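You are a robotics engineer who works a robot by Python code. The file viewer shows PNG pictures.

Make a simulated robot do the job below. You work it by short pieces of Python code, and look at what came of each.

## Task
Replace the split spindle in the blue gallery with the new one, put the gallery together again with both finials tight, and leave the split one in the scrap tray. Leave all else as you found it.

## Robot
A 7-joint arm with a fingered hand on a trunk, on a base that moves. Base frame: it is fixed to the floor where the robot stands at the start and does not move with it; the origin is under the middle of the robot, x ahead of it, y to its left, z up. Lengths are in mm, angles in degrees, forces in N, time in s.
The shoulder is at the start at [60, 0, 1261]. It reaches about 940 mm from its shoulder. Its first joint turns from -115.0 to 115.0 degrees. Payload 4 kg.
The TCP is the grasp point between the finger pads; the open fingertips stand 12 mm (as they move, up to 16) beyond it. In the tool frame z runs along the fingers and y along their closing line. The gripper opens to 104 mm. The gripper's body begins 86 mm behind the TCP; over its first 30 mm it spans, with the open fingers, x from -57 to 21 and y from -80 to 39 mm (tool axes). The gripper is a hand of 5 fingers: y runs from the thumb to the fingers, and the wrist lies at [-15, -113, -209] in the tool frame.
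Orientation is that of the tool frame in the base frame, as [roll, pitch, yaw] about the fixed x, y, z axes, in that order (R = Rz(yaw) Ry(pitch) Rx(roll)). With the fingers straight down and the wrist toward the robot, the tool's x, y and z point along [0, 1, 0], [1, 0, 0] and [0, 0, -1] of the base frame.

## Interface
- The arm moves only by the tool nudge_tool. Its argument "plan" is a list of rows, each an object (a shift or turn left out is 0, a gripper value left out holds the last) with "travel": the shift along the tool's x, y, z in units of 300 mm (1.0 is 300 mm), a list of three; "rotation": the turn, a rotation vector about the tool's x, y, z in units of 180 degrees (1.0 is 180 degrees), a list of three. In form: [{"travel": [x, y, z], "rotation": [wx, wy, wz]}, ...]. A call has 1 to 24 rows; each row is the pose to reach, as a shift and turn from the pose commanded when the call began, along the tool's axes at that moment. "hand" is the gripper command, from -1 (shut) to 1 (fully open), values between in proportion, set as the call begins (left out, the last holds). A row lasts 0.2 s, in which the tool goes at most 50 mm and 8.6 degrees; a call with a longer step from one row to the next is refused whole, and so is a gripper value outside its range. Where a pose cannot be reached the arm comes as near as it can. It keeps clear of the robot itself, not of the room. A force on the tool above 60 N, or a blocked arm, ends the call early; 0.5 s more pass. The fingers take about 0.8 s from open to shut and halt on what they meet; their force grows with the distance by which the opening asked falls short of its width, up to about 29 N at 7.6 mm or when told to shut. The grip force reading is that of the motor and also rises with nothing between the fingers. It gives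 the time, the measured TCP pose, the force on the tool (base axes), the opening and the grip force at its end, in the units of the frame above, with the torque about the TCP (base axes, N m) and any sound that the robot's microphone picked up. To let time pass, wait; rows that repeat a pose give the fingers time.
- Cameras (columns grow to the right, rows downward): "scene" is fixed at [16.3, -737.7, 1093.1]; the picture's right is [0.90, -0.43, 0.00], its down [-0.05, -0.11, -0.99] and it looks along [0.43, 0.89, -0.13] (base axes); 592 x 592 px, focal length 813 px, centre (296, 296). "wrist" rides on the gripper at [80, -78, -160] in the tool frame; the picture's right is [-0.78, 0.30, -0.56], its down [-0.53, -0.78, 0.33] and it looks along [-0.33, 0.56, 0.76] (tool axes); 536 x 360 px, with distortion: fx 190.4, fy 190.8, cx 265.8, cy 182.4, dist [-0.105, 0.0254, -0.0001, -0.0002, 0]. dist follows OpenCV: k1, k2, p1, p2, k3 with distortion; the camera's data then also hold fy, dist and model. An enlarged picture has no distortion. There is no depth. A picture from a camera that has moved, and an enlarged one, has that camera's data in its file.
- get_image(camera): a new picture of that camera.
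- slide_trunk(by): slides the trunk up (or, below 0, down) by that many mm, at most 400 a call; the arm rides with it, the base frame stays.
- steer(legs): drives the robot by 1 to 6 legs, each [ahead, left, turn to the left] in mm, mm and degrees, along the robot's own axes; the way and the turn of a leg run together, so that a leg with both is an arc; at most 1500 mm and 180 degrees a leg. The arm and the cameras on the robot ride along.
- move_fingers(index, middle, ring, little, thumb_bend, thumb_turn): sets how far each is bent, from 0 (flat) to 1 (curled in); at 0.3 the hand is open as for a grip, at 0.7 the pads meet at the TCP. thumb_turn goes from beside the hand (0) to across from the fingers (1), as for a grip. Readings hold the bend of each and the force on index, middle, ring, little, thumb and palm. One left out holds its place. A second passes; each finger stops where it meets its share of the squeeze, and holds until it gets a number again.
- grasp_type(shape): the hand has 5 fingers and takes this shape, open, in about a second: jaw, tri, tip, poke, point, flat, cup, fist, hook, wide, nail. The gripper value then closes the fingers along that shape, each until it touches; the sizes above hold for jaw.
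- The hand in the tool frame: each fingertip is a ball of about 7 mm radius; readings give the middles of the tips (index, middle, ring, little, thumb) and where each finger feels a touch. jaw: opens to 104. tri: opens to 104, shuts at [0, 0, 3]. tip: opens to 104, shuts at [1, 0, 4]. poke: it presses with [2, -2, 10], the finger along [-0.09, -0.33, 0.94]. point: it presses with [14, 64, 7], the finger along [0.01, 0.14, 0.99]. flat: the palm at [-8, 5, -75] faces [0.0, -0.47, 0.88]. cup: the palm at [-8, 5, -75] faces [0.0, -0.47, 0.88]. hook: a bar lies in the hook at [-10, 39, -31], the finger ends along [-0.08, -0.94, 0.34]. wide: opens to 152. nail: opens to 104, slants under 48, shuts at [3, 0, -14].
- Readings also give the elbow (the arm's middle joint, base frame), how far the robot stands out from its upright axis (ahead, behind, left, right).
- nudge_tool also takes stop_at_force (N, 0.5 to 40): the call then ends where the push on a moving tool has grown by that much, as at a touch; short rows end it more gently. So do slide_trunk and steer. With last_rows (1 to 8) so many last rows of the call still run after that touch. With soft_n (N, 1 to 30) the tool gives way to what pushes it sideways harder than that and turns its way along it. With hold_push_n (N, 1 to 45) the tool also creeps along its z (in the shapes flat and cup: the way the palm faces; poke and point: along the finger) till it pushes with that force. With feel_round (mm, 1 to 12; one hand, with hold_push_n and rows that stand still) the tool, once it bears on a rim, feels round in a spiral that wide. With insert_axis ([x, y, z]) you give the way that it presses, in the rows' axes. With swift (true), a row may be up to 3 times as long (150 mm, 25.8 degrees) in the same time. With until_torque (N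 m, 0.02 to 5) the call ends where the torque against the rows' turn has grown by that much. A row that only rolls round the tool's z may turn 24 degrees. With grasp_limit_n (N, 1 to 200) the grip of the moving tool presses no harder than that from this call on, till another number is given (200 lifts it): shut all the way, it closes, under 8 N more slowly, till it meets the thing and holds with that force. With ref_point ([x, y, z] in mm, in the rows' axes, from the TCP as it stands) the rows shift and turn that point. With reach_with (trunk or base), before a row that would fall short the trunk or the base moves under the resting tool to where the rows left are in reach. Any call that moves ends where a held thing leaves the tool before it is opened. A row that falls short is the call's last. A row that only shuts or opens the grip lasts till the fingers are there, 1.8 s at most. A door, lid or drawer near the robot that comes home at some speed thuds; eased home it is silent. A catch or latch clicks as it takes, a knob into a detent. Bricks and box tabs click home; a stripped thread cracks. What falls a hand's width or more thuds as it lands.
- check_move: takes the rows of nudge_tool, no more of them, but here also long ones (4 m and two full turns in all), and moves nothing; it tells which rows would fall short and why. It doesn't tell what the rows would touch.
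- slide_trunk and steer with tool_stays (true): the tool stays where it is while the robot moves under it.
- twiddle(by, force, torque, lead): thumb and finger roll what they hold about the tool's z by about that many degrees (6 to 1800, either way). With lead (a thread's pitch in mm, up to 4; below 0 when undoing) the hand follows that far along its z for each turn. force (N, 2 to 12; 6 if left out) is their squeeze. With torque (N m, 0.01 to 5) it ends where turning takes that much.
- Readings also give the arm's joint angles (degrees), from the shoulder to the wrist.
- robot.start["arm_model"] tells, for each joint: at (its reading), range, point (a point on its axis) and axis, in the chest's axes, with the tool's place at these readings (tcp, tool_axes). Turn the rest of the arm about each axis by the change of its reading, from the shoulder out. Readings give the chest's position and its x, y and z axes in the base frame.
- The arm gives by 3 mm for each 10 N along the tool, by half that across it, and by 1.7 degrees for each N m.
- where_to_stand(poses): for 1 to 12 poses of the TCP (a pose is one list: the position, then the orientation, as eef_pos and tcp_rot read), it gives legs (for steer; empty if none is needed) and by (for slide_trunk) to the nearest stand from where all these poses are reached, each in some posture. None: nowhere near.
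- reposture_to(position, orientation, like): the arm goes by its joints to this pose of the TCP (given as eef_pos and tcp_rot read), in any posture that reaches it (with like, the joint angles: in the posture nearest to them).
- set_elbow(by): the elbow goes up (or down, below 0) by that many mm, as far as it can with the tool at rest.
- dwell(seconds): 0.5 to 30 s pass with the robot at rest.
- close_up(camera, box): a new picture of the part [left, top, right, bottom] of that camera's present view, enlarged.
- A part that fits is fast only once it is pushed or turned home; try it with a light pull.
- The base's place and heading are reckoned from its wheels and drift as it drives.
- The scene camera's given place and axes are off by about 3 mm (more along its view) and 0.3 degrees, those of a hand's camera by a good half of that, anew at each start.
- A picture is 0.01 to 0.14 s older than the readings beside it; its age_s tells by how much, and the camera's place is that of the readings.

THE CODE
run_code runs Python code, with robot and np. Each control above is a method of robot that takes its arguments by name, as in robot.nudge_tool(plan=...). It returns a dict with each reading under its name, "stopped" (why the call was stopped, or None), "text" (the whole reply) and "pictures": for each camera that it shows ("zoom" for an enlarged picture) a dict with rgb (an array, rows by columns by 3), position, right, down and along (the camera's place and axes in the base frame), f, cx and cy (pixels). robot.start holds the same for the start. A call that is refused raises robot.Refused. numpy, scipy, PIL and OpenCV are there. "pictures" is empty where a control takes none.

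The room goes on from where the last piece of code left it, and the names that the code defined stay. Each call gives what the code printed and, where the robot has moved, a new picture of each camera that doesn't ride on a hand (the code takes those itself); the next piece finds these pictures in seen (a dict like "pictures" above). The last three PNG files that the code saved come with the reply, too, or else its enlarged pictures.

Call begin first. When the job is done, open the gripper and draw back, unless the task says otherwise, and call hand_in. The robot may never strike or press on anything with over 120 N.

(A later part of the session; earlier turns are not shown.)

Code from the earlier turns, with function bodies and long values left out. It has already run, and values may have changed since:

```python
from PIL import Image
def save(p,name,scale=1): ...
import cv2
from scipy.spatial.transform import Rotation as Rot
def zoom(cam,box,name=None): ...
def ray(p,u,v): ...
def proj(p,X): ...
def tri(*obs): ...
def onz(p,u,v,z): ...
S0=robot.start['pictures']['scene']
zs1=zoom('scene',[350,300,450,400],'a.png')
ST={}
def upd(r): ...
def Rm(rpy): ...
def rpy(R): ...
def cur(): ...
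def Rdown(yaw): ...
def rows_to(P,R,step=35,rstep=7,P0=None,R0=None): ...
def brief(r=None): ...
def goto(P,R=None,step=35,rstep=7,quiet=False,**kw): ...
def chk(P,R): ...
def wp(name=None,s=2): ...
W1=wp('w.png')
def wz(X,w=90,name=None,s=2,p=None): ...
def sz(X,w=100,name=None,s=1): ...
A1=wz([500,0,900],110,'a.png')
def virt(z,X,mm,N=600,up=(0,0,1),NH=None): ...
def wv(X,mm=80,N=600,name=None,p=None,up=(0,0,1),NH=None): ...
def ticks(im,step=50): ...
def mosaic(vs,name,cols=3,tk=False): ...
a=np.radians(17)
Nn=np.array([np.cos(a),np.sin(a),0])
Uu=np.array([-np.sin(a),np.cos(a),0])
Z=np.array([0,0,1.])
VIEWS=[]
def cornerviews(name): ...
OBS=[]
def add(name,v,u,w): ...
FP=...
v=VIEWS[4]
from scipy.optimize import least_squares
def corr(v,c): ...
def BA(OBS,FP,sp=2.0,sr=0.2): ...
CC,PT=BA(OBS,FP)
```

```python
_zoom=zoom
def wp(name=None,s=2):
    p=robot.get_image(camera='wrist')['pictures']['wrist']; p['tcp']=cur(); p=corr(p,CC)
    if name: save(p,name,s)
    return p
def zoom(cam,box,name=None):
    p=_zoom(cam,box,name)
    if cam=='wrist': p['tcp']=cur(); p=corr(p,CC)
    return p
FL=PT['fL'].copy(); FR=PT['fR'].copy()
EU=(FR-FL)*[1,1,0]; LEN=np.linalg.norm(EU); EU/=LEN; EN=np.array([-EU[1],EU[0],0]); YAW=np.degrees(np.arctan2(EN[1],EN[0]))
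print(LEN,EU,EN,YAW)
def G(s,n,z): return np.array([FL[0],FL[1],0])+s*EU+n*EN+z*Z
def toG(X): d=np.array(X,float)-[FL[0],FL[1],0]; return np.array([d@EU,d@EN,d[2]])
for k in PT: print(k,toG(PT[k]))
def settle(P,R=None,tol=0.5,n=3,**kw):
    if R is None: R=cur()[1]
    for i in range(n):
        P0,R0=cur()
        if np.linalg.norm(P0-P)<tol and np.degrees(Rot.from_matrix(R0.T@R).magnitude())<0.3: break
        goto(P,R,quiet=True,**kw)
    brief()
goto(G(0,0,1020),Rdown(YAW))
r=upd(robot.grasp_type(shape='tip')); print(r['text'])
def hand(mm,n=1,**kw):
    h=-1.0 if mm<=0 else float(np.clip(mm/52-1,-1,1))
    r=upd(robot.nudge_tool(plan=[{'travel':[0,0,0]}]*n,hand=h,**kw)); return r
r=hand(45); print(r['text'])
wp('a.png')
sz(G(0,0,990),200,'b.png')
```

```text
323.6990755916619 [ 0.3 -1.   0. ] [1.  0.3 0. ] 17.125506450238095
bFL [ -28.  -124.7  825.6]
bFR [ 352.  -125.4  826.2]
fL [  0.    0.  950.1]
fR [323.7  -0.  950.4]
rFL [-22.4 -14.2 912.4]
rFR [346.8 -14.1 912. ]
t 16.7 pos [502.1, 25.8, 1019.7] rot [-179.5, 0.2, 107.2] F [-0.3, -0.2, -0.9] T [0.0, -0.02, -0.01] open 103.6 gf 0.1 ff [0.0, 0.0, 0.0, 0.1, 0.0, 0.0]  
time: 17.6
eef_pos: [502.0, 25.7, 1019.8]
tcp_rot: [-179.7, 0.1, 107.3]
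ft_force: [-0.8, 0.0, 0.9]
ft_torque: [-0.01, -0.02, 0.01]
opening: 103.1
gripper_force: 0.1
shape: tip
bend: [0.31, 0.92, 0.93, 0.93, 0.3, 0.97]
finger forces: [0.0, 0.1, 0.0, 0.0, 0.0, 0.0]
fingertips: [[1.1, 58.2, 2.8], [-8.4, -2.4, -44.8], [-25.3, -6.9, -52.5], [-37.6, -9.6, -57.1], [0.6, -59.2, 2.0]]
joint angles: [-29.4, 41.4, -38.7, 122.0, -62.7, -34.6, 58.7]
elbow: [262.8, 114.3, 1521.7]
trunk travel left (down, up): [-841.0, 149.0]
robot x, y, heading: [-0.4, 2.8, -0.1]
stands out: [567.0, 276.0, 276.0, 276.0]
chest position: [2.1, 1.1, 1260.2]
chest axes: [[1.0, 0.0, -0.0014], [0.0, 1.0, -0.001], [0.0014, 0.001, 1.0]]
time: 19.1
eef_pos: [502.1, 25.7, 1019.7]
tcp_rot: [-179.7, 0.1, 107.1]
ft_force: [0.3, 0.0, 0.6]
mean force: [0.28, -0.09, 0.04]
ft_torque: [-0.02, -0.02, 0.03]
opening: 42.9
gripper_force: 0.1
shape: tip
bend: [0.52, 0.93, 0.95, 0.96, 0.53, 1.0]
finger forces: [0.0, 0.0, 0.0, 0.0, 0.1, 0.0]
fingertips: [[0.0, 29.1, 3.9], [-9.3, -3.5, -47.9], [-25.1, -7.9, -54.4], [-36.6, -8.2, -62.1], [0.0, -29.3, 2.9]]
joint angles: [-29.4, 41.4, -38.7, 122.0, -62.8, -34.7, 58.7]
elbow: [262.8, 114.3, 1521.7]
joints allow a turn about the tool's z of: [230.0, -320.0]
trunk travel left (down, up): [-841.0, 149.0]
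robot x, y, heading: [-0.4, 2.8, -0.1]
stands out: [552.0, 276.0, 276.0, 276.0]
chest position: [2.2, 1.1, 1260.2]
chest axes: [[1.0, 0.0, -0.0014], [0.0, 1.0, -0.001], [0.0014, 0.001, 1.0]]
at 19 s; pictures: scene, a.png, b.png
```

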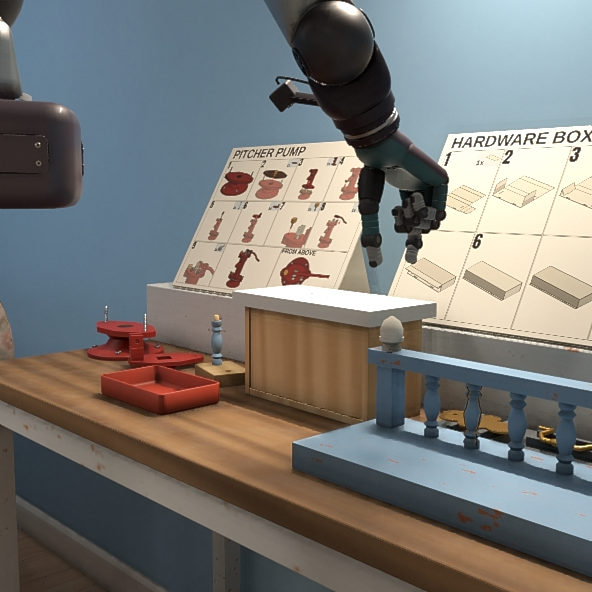

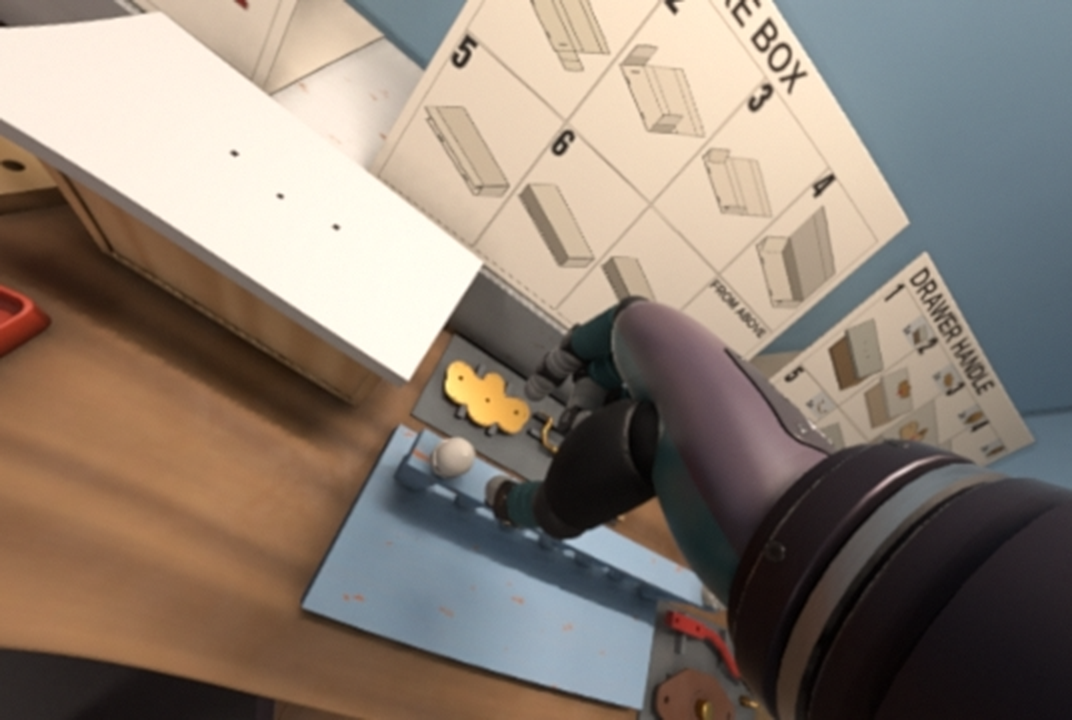

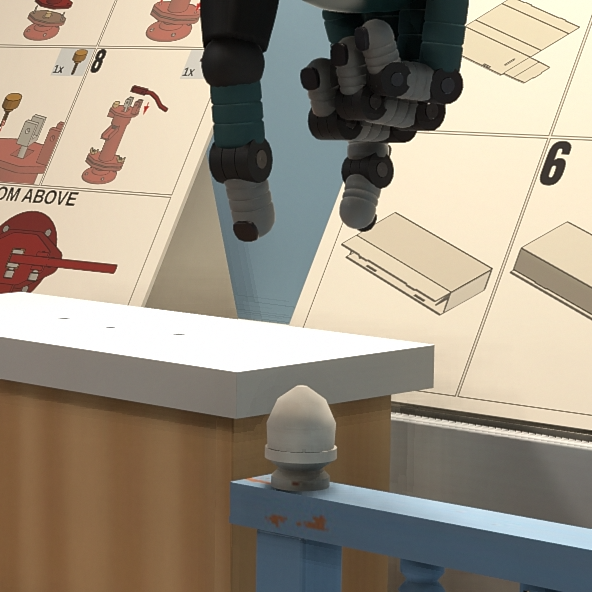

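```python
REF={}
REF['b']=sz(PT['bFL'],100)
REF['s12']=sz(G(81,0,865),100)
REF['s34']=sz(G(189,0,865),100)
REF['post']=sz(G(0,0,880),110)
mosaic([REF['b'],REF['s12']],'a.png',2,True)
mosaic([REF['s34'],REF['post']],'b.png',2,True)
```

```text
at 19 s; pictures: a.png, b.png
```

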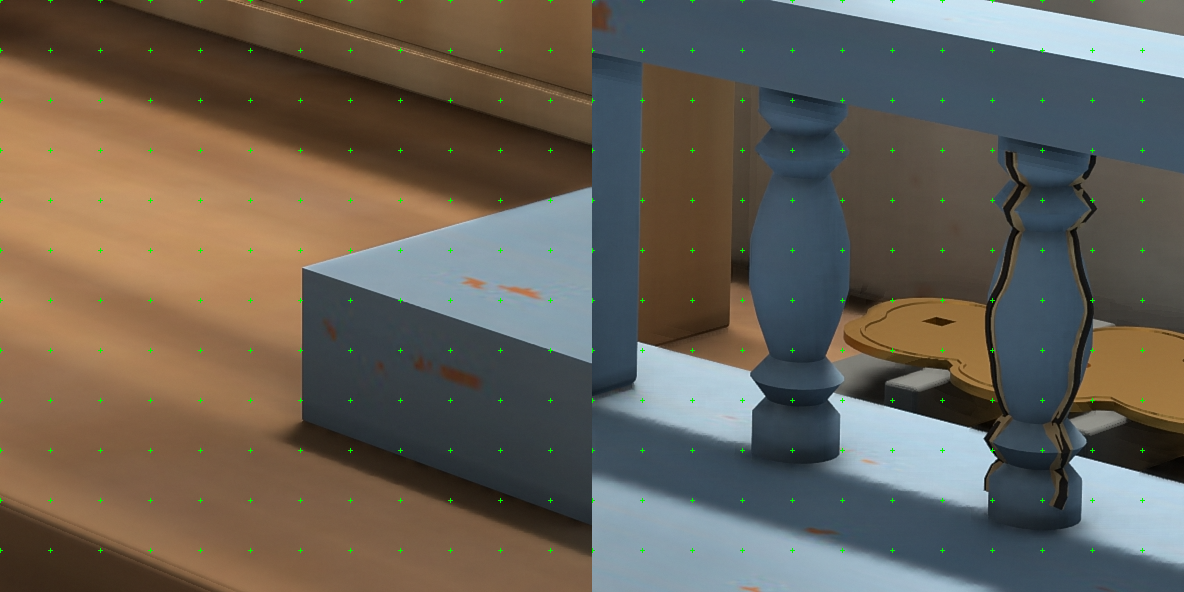

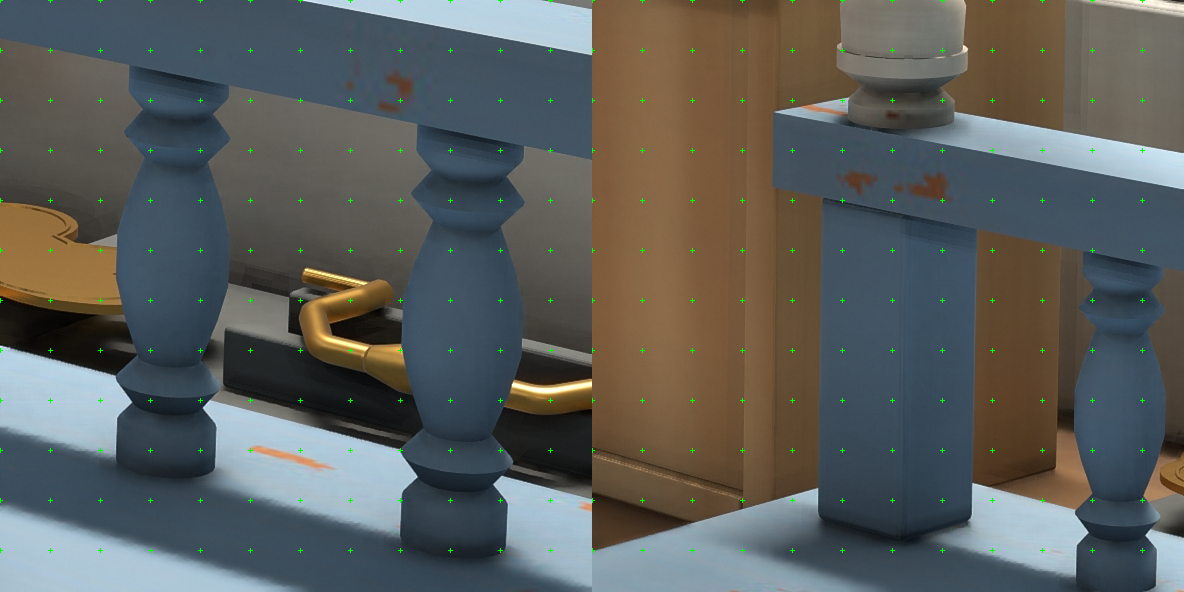

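```python
def scorr(v,c):
    dR=Rot.from_rotvec(c[3:6],degrees=True).as_matrix()
    q=dict(v); q['position']=np.array(v['position'])+c[:3]
    for k in('right','down','along'): q[k]=dR@np.array(v[k])
    return q
SOBS=[(PT['rFL'],zs1,105,289),(PT['fL'],zs1,247,97),(PT['bFL'],REF['b'],302,267)]
def fitS():
    def res(c):
        out=[]
        for X,v,u,w in SOBS:
            q=scorr(v,c); out+=list((proj(q,X)-[u,w])*np.linalg.norm(X-q['position'])/q['f']/0.4)
        return np.r_[out,c[:3]/4,c[3:]/0.3]
    s=least_squares(res,np.zeros(6)); print(np.round(s.x,2).tolist(),np.round(s.fun[:-6]*0.4,2).tolist()); return s.x
SC=fitS()
def onn(p,u,v,n=0):
    o,d=ray(p,u,v); t=(n-(o-G(0,0,0))@EN)/(d@EN); return toG(o+t*d)
q=scorr(REF['s12'],SC); 
print('s1 bot',onn(q,(752+839)/2-592,453),'s1 top',onn(q,(759+847)/2-592,105),'s2 bot',onn(q,(989+1081)/2-592,519),'s2 top',onn(q,(998+1090)/2-592,160))
q=scorr(REF['s34'],SC); 
print('s3 bot',onn(q,(116+215)/2,466),'s3 top',onn(q,(129+228)/2,90),'s4 bot',onn(q,(401+506)/2,545),'s4 top',onn(q,(417+523)/2,150))
D=np.linalg.norm(G(162,0,865)-q['position']); sc=(G(162,0,865)-q['position'])@q['along']/q['f']; print('mm/px',sc,'end dia',99*sc,'belly',113*sc)
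q=scorr(zs1,SC); print('rail bottom',onn(q,105,372,-14.2),'rail top',onn(q,105,289,-14.2))
for nm,u,v in [('tip',247,97),('shoulder',247,121),('bodytop',247,170),('collar top',247,218),('collar bot',247,238),('neck',247,262),('foot top',247,275),('foot bot',247,297)]: print(nm,onn(q,u,v))
sc=(FL-q['position'])@q['along']/q['f']; print('body',138*sc,'collar',144*sc,'foot',117*sc)
```

```text
[0.35, 1.29, -2.93, -0.23, -0.03, 0.14] [-0.07, -0.24, -0.08, 0.21, 0.15, 0.06]
s1 bot [ 59.1   0.  825.6] s1 top [ 58.8   0.  890.6] s2 bot [111.4   0.  825.7] s2 top [111.   -0.  889.9]
s3 bot [163.6  -0.  825.9] s3 top [163.3  -0.  890.2] s4 bot [216.  -0. 826.] s4 top [215.6   0.  890.5]
mm/px 0.16629288714630178 end dia 16.462995827483876 belly 18.7910962475321
rail bottom [-22.  -14.2 896. ] rail top [-22.3 -14.2 912.1]
tip [  0.1   0.  950.3]
shoulder [  0.2   0.  945.8]
bodytop [  0.4   0.  936.4]
collar top [  0.6   0.  927.3]
collar bot [  0.7   0.  923.4]
neck [  0.8  -0.  918.8]
foot top [  0.9   0.  916.3]
foot bot [  1.    0.  912.1]
body 26.011872866696073 collar 27.14282386090025 foot 22.053544386981454
at 19 s; pictures: none, as the robot has not moved
```

```python
def sz(X,w=100,name=None,s=1):
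    u,v=proj(scorr(S0,SC),X)
    l=int(np.clip(round(u-w/2),0,592-w)); t=int(np.clip(round(v-w/2),0,592-w))
    z=scorr(zoom('scene',[l,t,l+w,t+w]),SC)
    if name: save(z,name,s)
    return z
RD=Rdown(YAW)
goto(G(0,0,965),RD)
settle(G(0,0,965),RD)
goto(G(0,0,936),RD,stop_at_force=4)
settle(G(0,0,936),RD)
def tips():
    P,R=cur(); return [P+R@np.array(t) for t in ST['fingertips']]
def mark(v,Xs,r=None,col=(0,255,0)):
    im=np.ascontiguousarray(np.asarray(v['rgb']).astype(np.uint8).copy())
    for X in Xs:
        u,w=proj(v,X)
        if abs(u)>5000 or abs(w)>5000: continue
        cv2.drawMarker(im,(int(round(u)),int(round(w))),col,cv2.MARKER_CROSS,9,1)
        if r: cv2.circle(im,(int(round(u)),int(round(w))),int(r*v['f']/((X-v['position'])@v['along'])),col,1)
    return im
a_=sz(G(0,0,940),100); b_=wv(G(0,0,935),90,592)
t=tips(); mosaic([mark(a_,[t[0],t[4]],7),mark(b_,[t[0],t[4]],7)],'a.png',2)
```

```text
t 20.1 pos [499.8, 26.5, 967.8] rot [-179.9, -0.2, 107.2] F [-0.6, 0.1, 0.2] T [0.03, -0.03, 0.0] open 42.8 gf 0.1 ff [0.0, 0.0, 0.0, 0.0, 0.1, 0.0]  
t 22.0 pos [501.3, 26.8, 965.7] rot [-179.8, -0.1, 107.2] F [0.4, 1.0, 0.0] T [-0.01, 0.0, 0.01] open 42.8 gf 0.0 ff [0.0, 0.1, 0.0, 0.1, 0.1, 0.1]  
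t 23.9 pos [502.7, 27.0, 934.9] rot [179.6, -0.1, 107.3] F [0.2, -0.5, -0.7] T [0.02, -0.05, -0.02] open 42.8 gf 0.0 ff [0.0, 0.0, 0.0, 0.0, 0.0, 0.1]  
t 25.8 pos [501.4, 25.0, 935.7] rot [179.8, -0.1, 107.3] F [-0.9, -0.7, 0.1] T [0.0, 0.01, 0.03] open 42.8 gf 0.0 ff [0.0, 0.1, 0.0, 0.0, 0.0, 0.1]
at 26 s; pictures: scene, a.png
```

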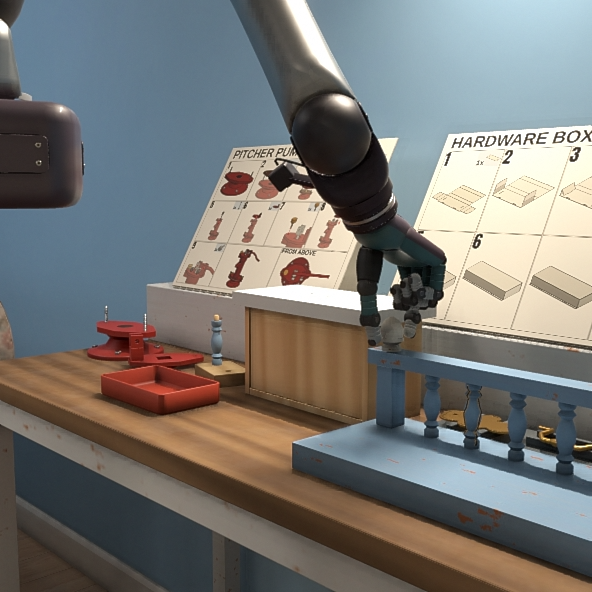

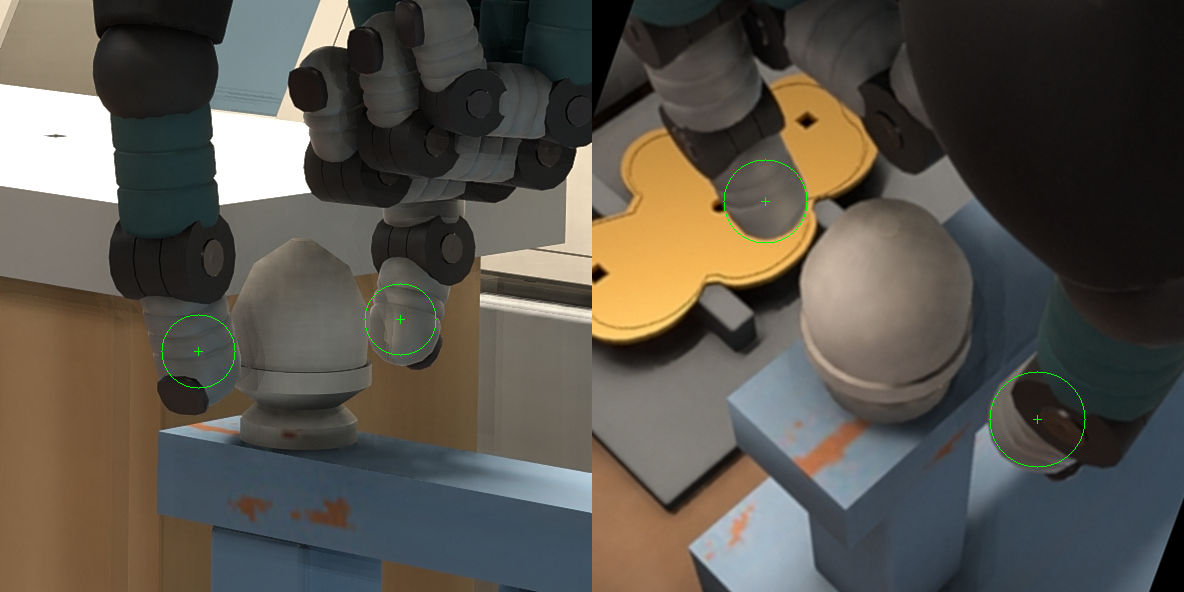

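```python
def rel(d=(0,0,0),w=(0,0,0),n=1,hold=0,quiet=False,tool=False,**kw):
    P0,R0=cur()
    d=np.array(d,float); w=np.array(w,float)
    if not tool: d=R0.T@d; w=R0.T@w
    rows=[{'travel':list(map(float,d*(i+1)/n/300)),'rotation':list(map(float,w*(i+1)/n/180))} for i in range(n)]
    rows+= [rows[-1]]*hold
    r=upd(robot.nudge_tool(plan=rows,**kw))
    if not quiet: brief(r)
    return r
rel((0,0.5,2))
r=hand(0,3,grasp_limit_n=20); print(r['text'])
for i in range(6):
    r=rel(w=(0,0,-3),tool=True,hold=2)
    if 'sound' in r['text']: print(r['text'])
a_=sz(G(0,0,940),100); b_=wv(G(0,0,935),90,592)
mosaic([a_,b_],'a.png',2)
```

```text
t 26.4 pos [500.7, 24.6, 936.5] rot [179.7, 0.0, 107.3] F [-0.4, -0.1, -0.7] T [-0.02, 0.04, 0.02] open 42.8 gf 0.1 ff [0.0, 0.1, 0.0, 0.0, 0.0, 0.0]  
time: 28.7
eef_pos: [500.6, 25.7, 937.4]
tcp_rot: [179.8, 0.0, 107.3]
ft_force: [-1.8, -0.9, 0.2]
mean force: [-0.63, -0.17, 0.14]
ft_torque: [-0.01, 0.01, 0.0]
opening: 18.1
gripper_force: 19.9
shape: tip
bend: [0.62, 1.0, 1.0, 1.0, 0.63, 1.0]
finger forces: [17.4, 0.0, 0.0, 0.0, 19.2, 0.0]
fingertips: [[-0.2, 16.6, 4.6], [-7.7, -3.0, -58.1], [-24.3, -6.0, -64.0], [-36.9, -7.8, -69.0], [0.6, -17.1, 3.6]]
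touch: [[-0.7, 13.3, 3.2], -, -, -, [-0.1, -11.5, 3.3]]
joint angles: [-28.4, 58.1, -36.2, 119.1, -44.7, -44.2, 47.6]
elbow: [322.2, 141.0, 1446.1]
joints allow a turn about the tool's z of: [230.0, -320.0]
trunk travel left (down, up): [-841.0, 149.0]
robot x, y, heading: [-0.4, 2.8, -0.1]
stands out: [547.0, 276.0, 276.0, 276.0]
chest position: [2.7, 1.8, 1261.3]
chest axes: [[1.0, 0.0, -0.0014], [0.0, 1.0, -0.001], [0.0014, 0.001, 1.0]]
t 29.4 pos [500.7, 25.6, 937.4] rot [179.9, -0.1, 109.9] F [-1.5, -1.5, 0.1] T [-0.01, 0.01, -0.01] open 17.7 gf 19.6 ff [17.4, 0.0, 0.0, 0.0, 19.4, 0.0]  
t 30.2 pos [500.6, 25.7, 937.4] rot [179.8, -0.1, 113.1] F [-2.0, 0.3, 0.4] T [-0.01, 0.0, -0.05] open 17.6 gf 19.8 ff [18.0, 0.0, 0.1, 0.0, 19.6, 0.0]  
t 30.8 pos [500.8, 25.6, 937.2] rot [180.0, 0.0, 115.9] F [-3.4, -1.4, 0.6] T [-0.05, 0.02, -0.06] open 17.7 gf 20.0 ff [17.5, 0.0, 0.0, 0.1, 20.2, 0.0]  
t 31.6 pos [500.7, 25.7, 937.2] rot [179.8, -0.1, 119.1] F [-1.1, -0.5, 2.2] T [-0.01, 0.01, -0.04] open 17.7 gf 20.2 ff [18.2, 0.1, 0.0, 0.1, 19.7, 0.0]  
t 32.2 pos [500.9, 25.6, 937.4] rot [-180.0, -0.1, 121.9] F [-3.1, -0.1, -0.2] T [0.0, 0.03, -0.06] open 17.6 gf 19.9 ff [17.9, 0.0, 0.0, 0.0, 19.7, 0.1]  
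t 32.9 pos [500.9, 25.6, 937.4] rot [179.7, -0.4, 124.9] F [-3.5, -0.4, -0.7] T [-0.02, 0.05, -0.03] open 17.6 gf 19.9 ff [17.7, 0.1, 0.0, 0.0, 19.7, 0.0]
at 33 s; pictures: scene, a.png
```

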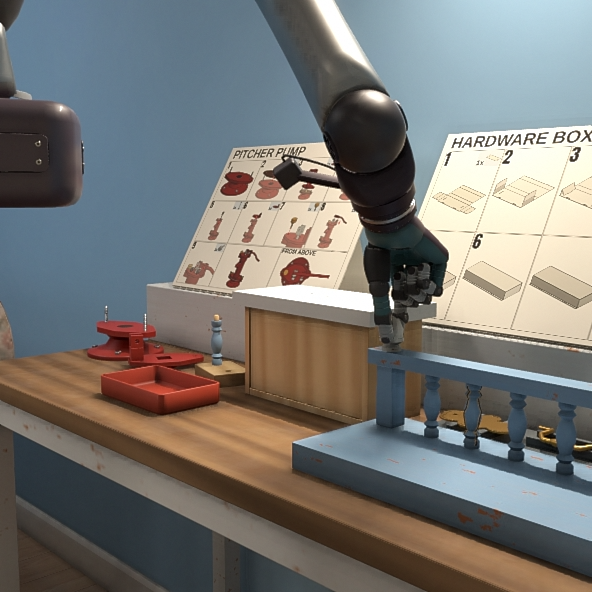

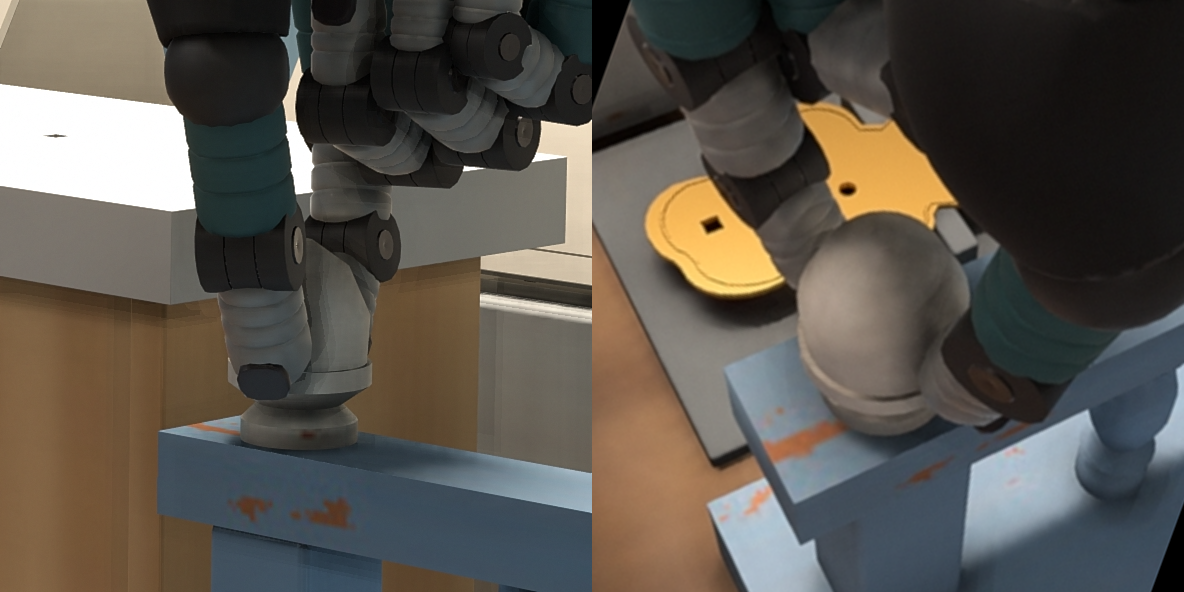

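```python
r=upd(robot.twiddle(by=-360,force=6,lead=-1.5)); print(r['text'])
a_=sz(G(0,0,940),100); b_=wv(G(0,0,935),90,592)
mosaic([a_,b_],'a.png',2)
```

```text
time: 57.8
eef_pos: [500.0, 25.5, 939.3]
tcp_rot: [-179.7, 0.3, -54.8]
ft_force: [-0.3, 0.6, 0.3]
mean force: [0.15, 0.15, -0.51]
ft_torque: [0.02, -0.01, -0.03]
opening: 28.7
gripper_force: 0.1
shape: tip
bend: [0.59, 0.94, 0.96, 0.97, 0.59, 1.0]
finger forces: [0.0, 0.0, 0.0, 0.0, 0.0, 0.0]
fingertips: [[0.1, 20.6, 4.1], [-8.7, -4.2, -49.0], [-24.6, -7.0, -55.3], [-37.6, -8.3, -63.8], [-0.1, -21.9, 2.6]]
joint angles: [-44.7, 81.9, -59.6, 78.2, -137.8, -82.8, -52.8]
elbow: [306.9, 243.8, 1311.7]
trunk travel left (down, up): [-842.0, 148.0]
robot x, y, heading: [-0.4, 2.8, -0.1]
stands out: [642.0, 276.0, 327.0, 276.0]
chest position: [3.3, 2.9, 1261.3]
chest axes: [[1.0, 0.0, -0.0018], [0.0, 1.0, -0.0015], [0.0018, 0.0015, 1.0]]
fingers rolled: -360.0
strokes: 3
at 58 s; pictures: scene, a.png
```

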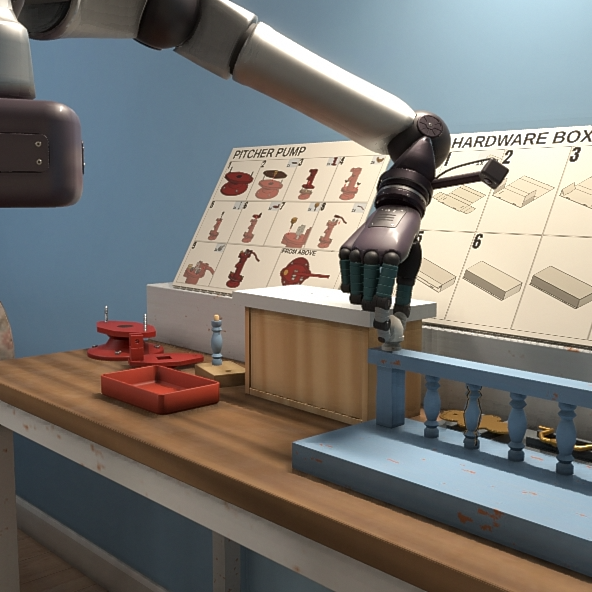

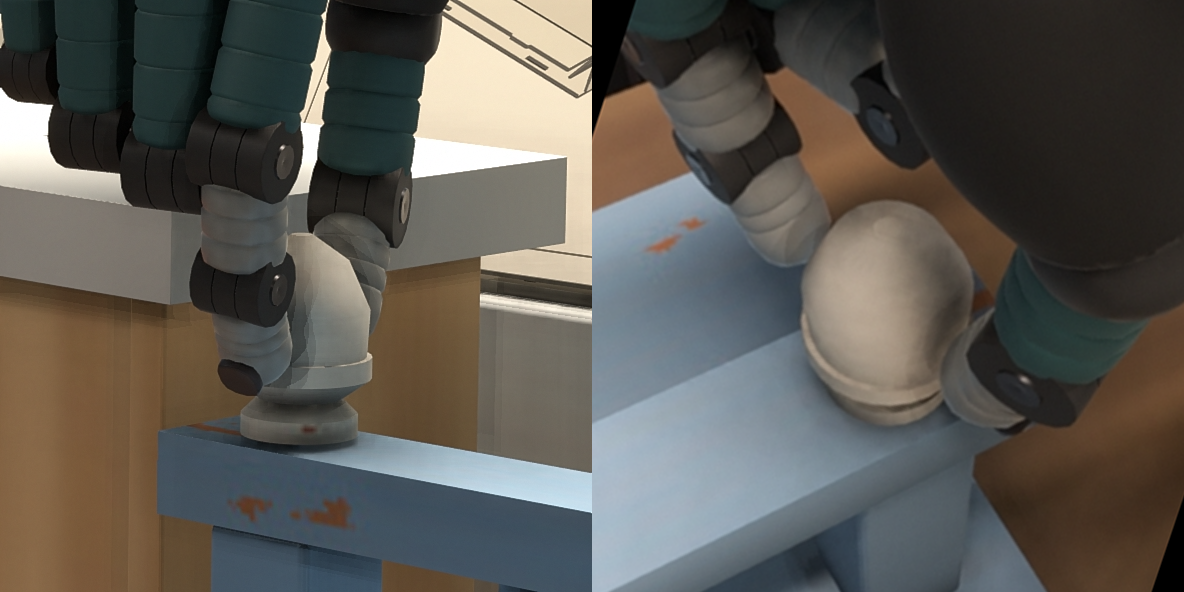

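```python
S0c=scorr(S0,SC)
for nm,a1,b1 in [('5',(417,240),(453,45)),('6',(477,241),(525,110)),('2',(507,157),(601,8)),('3',(576,155),(665,74)),('drawer near-left',(233,293),(135,53)),('drawer front right',(365,313),(415,259)),('drawer back right',(436,303),(467,195))]:
    X,e=tri((S0c,*a1),(W1,b1[0]/2,b1[1]/2)); print(nm,toG(X),np.round(e,1))
hand(45,2)
def roll(deg,dz=0,step=20,hold=0,**kw):
    n=int(np.ceil(abs(deg)/step))
    return rel((0,0,dz),(0,0,deg),n=n,hold=hold,tool=True,**kw)
def yawoff(): return (ST['tcp_rot'][2]-90-YAW+180)%360-180
print(yawoff())
roll(198,step=15)
print(yawoff(),ST['joint angles'],ST['elbow'])
print(chk(G(0,0,939),Rdown(YAW-90)))
```

```text
5 [-158.2  243.1 1021.1] [3.7 3.7]
6 [ -54.9  240.  1023.3] [1.6 1.6]
2 [ -52.1  299.3 1136. ] [0.3 0.3]
3 [  45.2  309.  1136.5] [0.6 0.6]
drawer near-left [-329.7   38.3  942.4] [2. 2.]
drawer front right [-56.2  23.2 947.5] [4.4 4.4]
drawer back right [-51.8 149.1 946.9] [1.2 1.2]
-161.92550645023812
t 62.2 pos [499.7, 25.7, 939.9] rot [179.8, -0.7, 107.2] F [0.6, -0.2, 0.6] T [0.04, -0.03, 0.01] open 44.3 gf 0.1 ff [0.0, 0.0, 0.0, 0.0, 0.1, 0.0]  
0.07449354976191103 [-36.6, 64.5, -46.2, 119.2, -45.8, -51.8, 57.6] [312.2, 188.7, 1410.4]
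every row is in reach
fingertips at the last pose, as now bent (base frame): [[510.0, -1.0, 934.0], [492.0, 28.0, 985.0], [476.0, 26.0, 994.0], [464.0, 23.0, 1000.0], [493.0, 56.0, 935.0]]
at 62 s; pictures: scene
```

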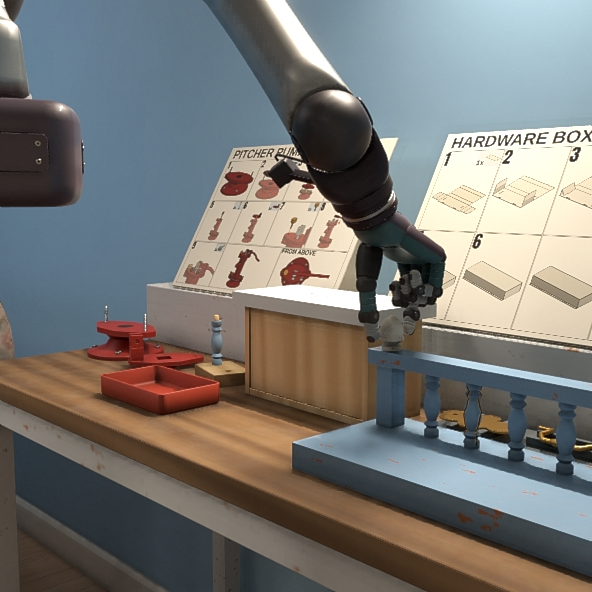

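```python
AL=np.array([500.4,25.6,0])
roll(70,step=15)
settle(AL+[0,0,939.5],Rdown(YAW-70))
r=upd(robot.twiddle(by=-1080,force=6,lead=-1.25)); print(r['text'])
a_=sz(G(0,0,940),100); b_=wv(G(0,0,935),90,592)
mosaic([a_,b_],'a.png',2)
```

```text
t 63.9 pos [500.1, 25.8, 939.2] rot [-179.7, -0.4, 37.3] F [-0.1, -0.1, 0.4] T [0.01, 0.05, 0.0] open 44.3 gf 0.1 ff [0.0, 0.1, 0.0, 0.0, 0.0, 0.0]  
t 65.3 pos [500.6, 26.1, 938.5] rot [179.6, 0.2, 37.2] F [0.2, 0.9, -0.5] T [0.0, 0.01, 0.02] open 44.3 gf 0.1 ff [0.0, 0.1, 0.0, 0.0, 0.1, 0.1]  
time: 132.7
eef_pos: [501.5, 26.4, 943.1]
tcp_rot: [179.9, -0.5, -13.1]
ft_force: [-0.4, 0.6, -0.5]
mean force: [0.01, 0.31, 0.12]
ft_torque: [0.01, -0.01, -0.01]
opening: 28.7
gripper_force: 0.0
shape: tip
bend: [0.58, 0.94, 0.96, 0.97, 0.6, 1.0]
finger forces: [0.0, 0.0, 0.1, 0.0, 0.1, 0.0]
fingertips: [[0.0, 21.7, 3.7], [-9.4, -4.3, -48.9], [-25.5, -7.7, -57.0], [-37.1, -8.3, -63.3], [-0.2, -20.8, 3.7]]
joint angles: [-52.6, 72.4, -51.0, 92.8, -157.6, -52.5, -73.6]
elbow: [267.1, 264.6, 1370.0]
trunk travel left (down, up): [-841.0, 149.0]
robot x, y, heading: [-0.4, 2.8, -0.1]
stands out: [560.0, 276.0, 349.0, 276.0]
chest position: [2.1, 2.6, 1261.4]
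chest axes: [[1.0, 0.0, -0.0015], [0.0, 1.0, -0.0017], [0.0015, 0.0017, 1.0]]
fingers rolled: -1030.0
strokes: 6
at 133 s; pictures: scene, a.png
```

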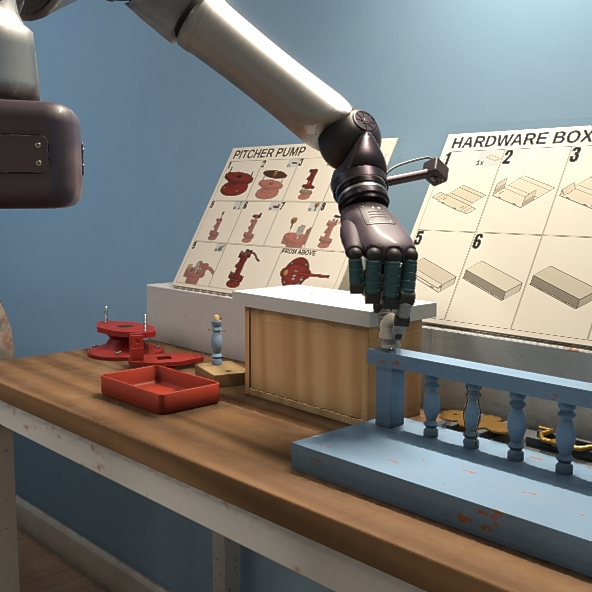

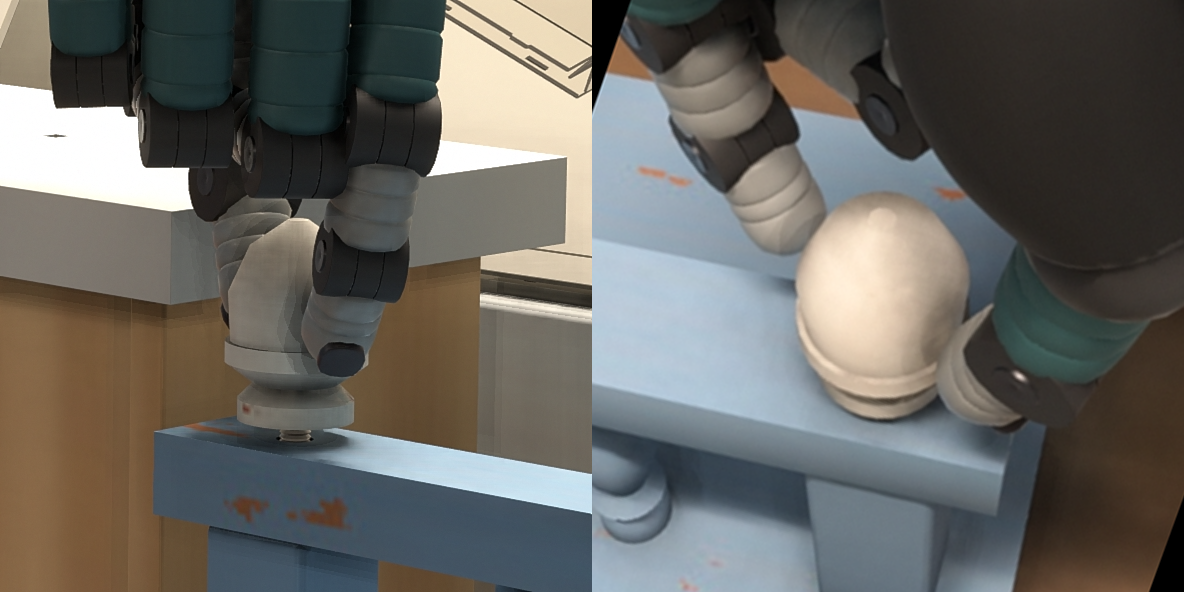

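```python
hand(42,2)
print(yawoff())
roll(240+70,step=18)
settle(AL+[-0.3,0.3,943],Rdown(YAW-70))
def mf(n=3):
    r=upd(robot.nudge_tool(plan=[{'travel':[0,0,0]}]*n)); return np.array(r.get('mean force',r['ft_force']))
F0=mf(5); print('F0',F0)
r=hand(0,3,grasp_limit_n=6); print(r['fingertips'][0],r['fingertips'][4],r['touch'],r['mean force'],r['opening'])
for i in range(5):
    r=roll(-28,dz=-28/360,step=14,hold=3,quiet=True); print(round(yawoff()),r['eef_pos'],r['mean force'],r['ft_torque'],r['fingertips'][0],r['fingertips'][4])
r=rel((0,0,1.5),hold=4,quiet=True); print('pull',r['eef_pos'],r['mean force'])
r=rel((0,0,-1.5),hold=4,quiet=True); print('back',r['eef_pos'],r['mean force'])
a_=sz(G(0,0,940),100); b_=wv(G(0,0,935),90,592)
mosaic([a_,b_],'a.png',2)
```

```text
-120.22550645023809
t 138.5 pos [500.3, 27.1, 941.9] rot [179.7, -0.2, 37.2] F [-0.6, -0.9, 0.6] T [0.02, 0.03, 0.01] open 41.3 gf 0.1 ff [0.0, 0.0, 0.0, 0.0, 0.0, 0.0]  
t 141.1 pos [499.2, 26.9, 942.5] rot [-179.9, 0.2, 37.1] F [-0.5, 0.0, 0.2] T [0.01, -0.01, 0.02] open 41.3 gf 0.2 ff [0.1, 0.0, 0.0, 0.0, 0.0, 0.0]  
F0 [-0.1  0.1 -0.2]
[0.3, 18.5, 3.1] [0.1, -17.9, 1.9] [[1.0, 13.6, 3.6], None, None, None, [1.6, -12.1, 1.8]] [0.49, -0.62, 0.02] 22.1
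-42 [499.0, 25.3, 942.4] [0.91, -3.01, -0.41] [-0.01, -0.05, -0.03] [0.3, 18.5, 3.1] [-0.7, -18.2, 2.8]
-14 [499.3, 27.5, 944.2] [1.49, -2.41, 1.96] [-0.05, 0.0, 0.04] [0.1, 19.1, 4.6] [-1.1, -17.2, 3.4]
15 [499.4, 27.2, 944.2] [1.96, -1.42, 1.67] [0.01, -0.05, -0.01] [-0.4, 18.3, 4.2] [-0.3, -17.7, 3.0]
43 [499.1, 27.6, 944.1] [2.62, -1.49, 1.49] [0.01, 0.0, 0.01] [-0.4, 18.3, 4.2] [-0.3, -17.7, 3.0]
70 [496.4, 26.7, 943.7] [2.17, -1.14, 0.68] [-0.01, -0.02, -0.01] [-0.4, 18.3, 4.2] [-0.4, -17.9, 2.7]
pull [496.3, 26.7, 944.1] [2.86, -0.86, -1.65]
back [499.7, 26.5, 943.2] [1.47, -0.75, 0.09]
at 152 s; pictures: scene, a.png
```

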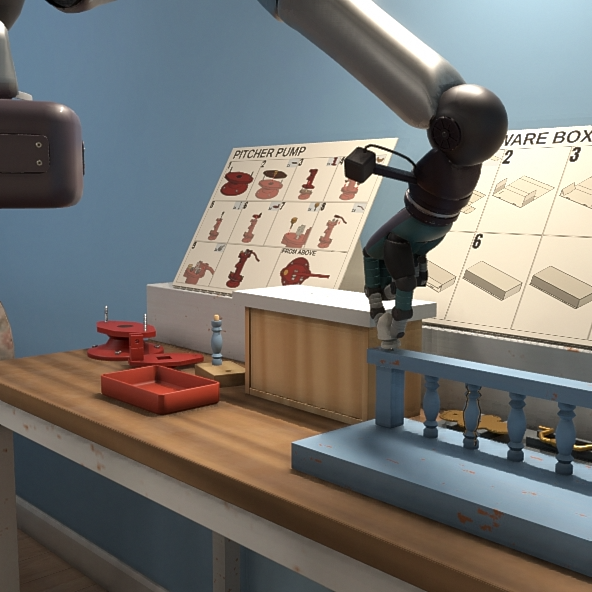

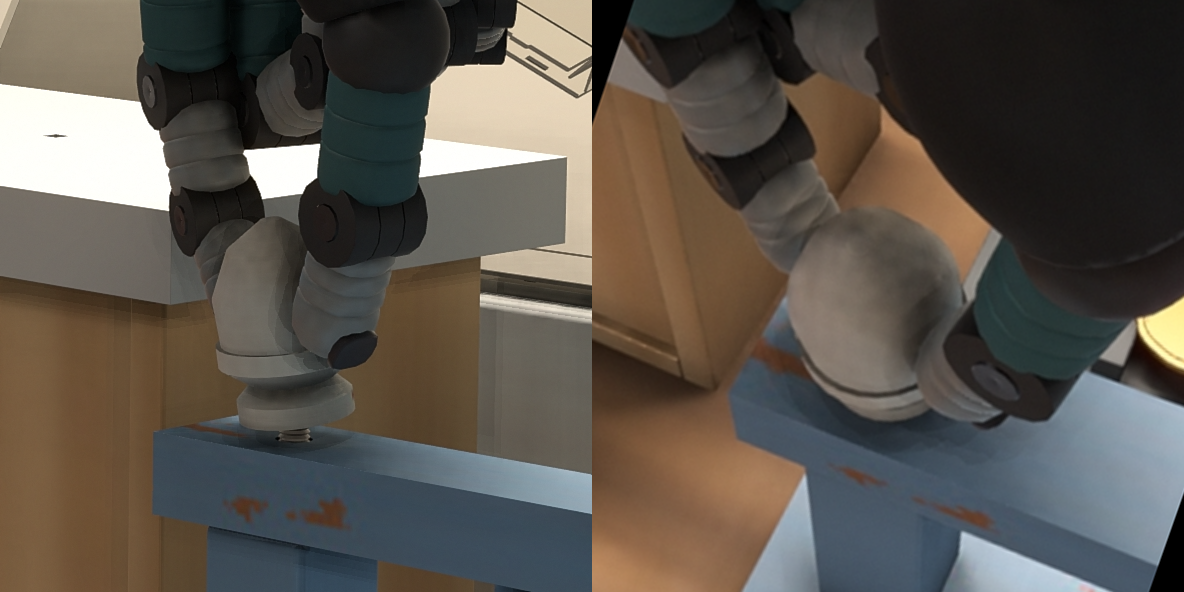

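```python
r=rel((1.8,-0.9,0),hold=4,quiet=True); print('shift',r['eef_pos'],r['mean force'],r['joint angles'])
a_=sz(G(0,0,940),100)
r=rel((0,0,2.0),hold=4,quiet=True); print('pull',r['eef_pos'],r['mean force'],r['joint angles'])
b_=sz(G(0,0,940),100)
mosaic([a_,b_],'a.png',2)
```

```text
shift [500.0, 26.7, 943.3] [0.42, -0.23, 0.22] [-25.0, 71.5, -51.0, 95.7, -88.7, -83.6, 27.1]
pull [498.1, 25.3, 945.9] [0.47, 0.19, -0.13] [-25.1, 71.2, -51.2, 96.0, -88.9, -83.7, 27.0]
at 155 s; pictures: scene, a.png
```

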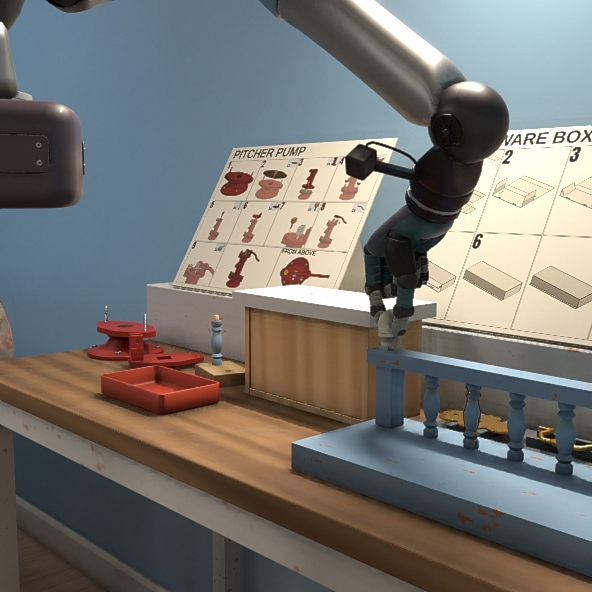

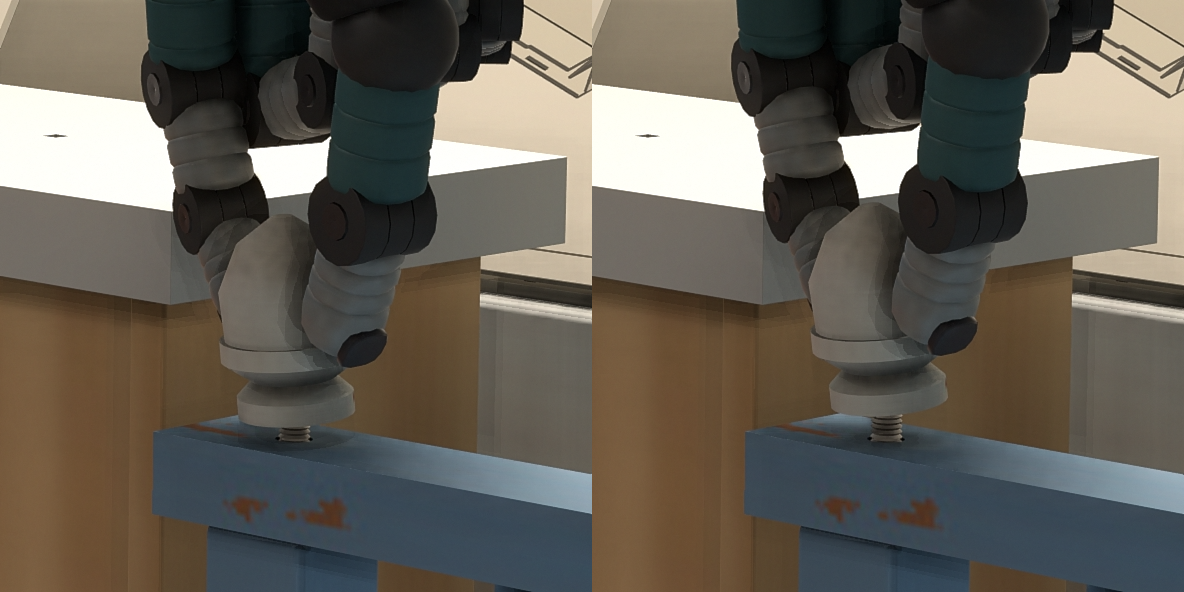

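```python
for i in range(3):
    r=rel((0,0,3),hold=3,quiet=True); print('up',r['eef_pos'],r['mean force'],r['opening'])
a_=sz(G(0,0,940),100); b_=wv(G(0,0,935),90,592)
mosaic([a_,b_],'a.png',2)
```

```text
up [500.7, 25.2, 948.1] [0.09, 0.07, 0.24] 23.4
up [499.0, 26.3, 951.4] [-0.04, 0.06, 0.19] 23.4
up [499.1, 25.0, 955.5] [0.03, -0.02, -0.07] 23.4
at 157 s; pictures: scene, a.png
```

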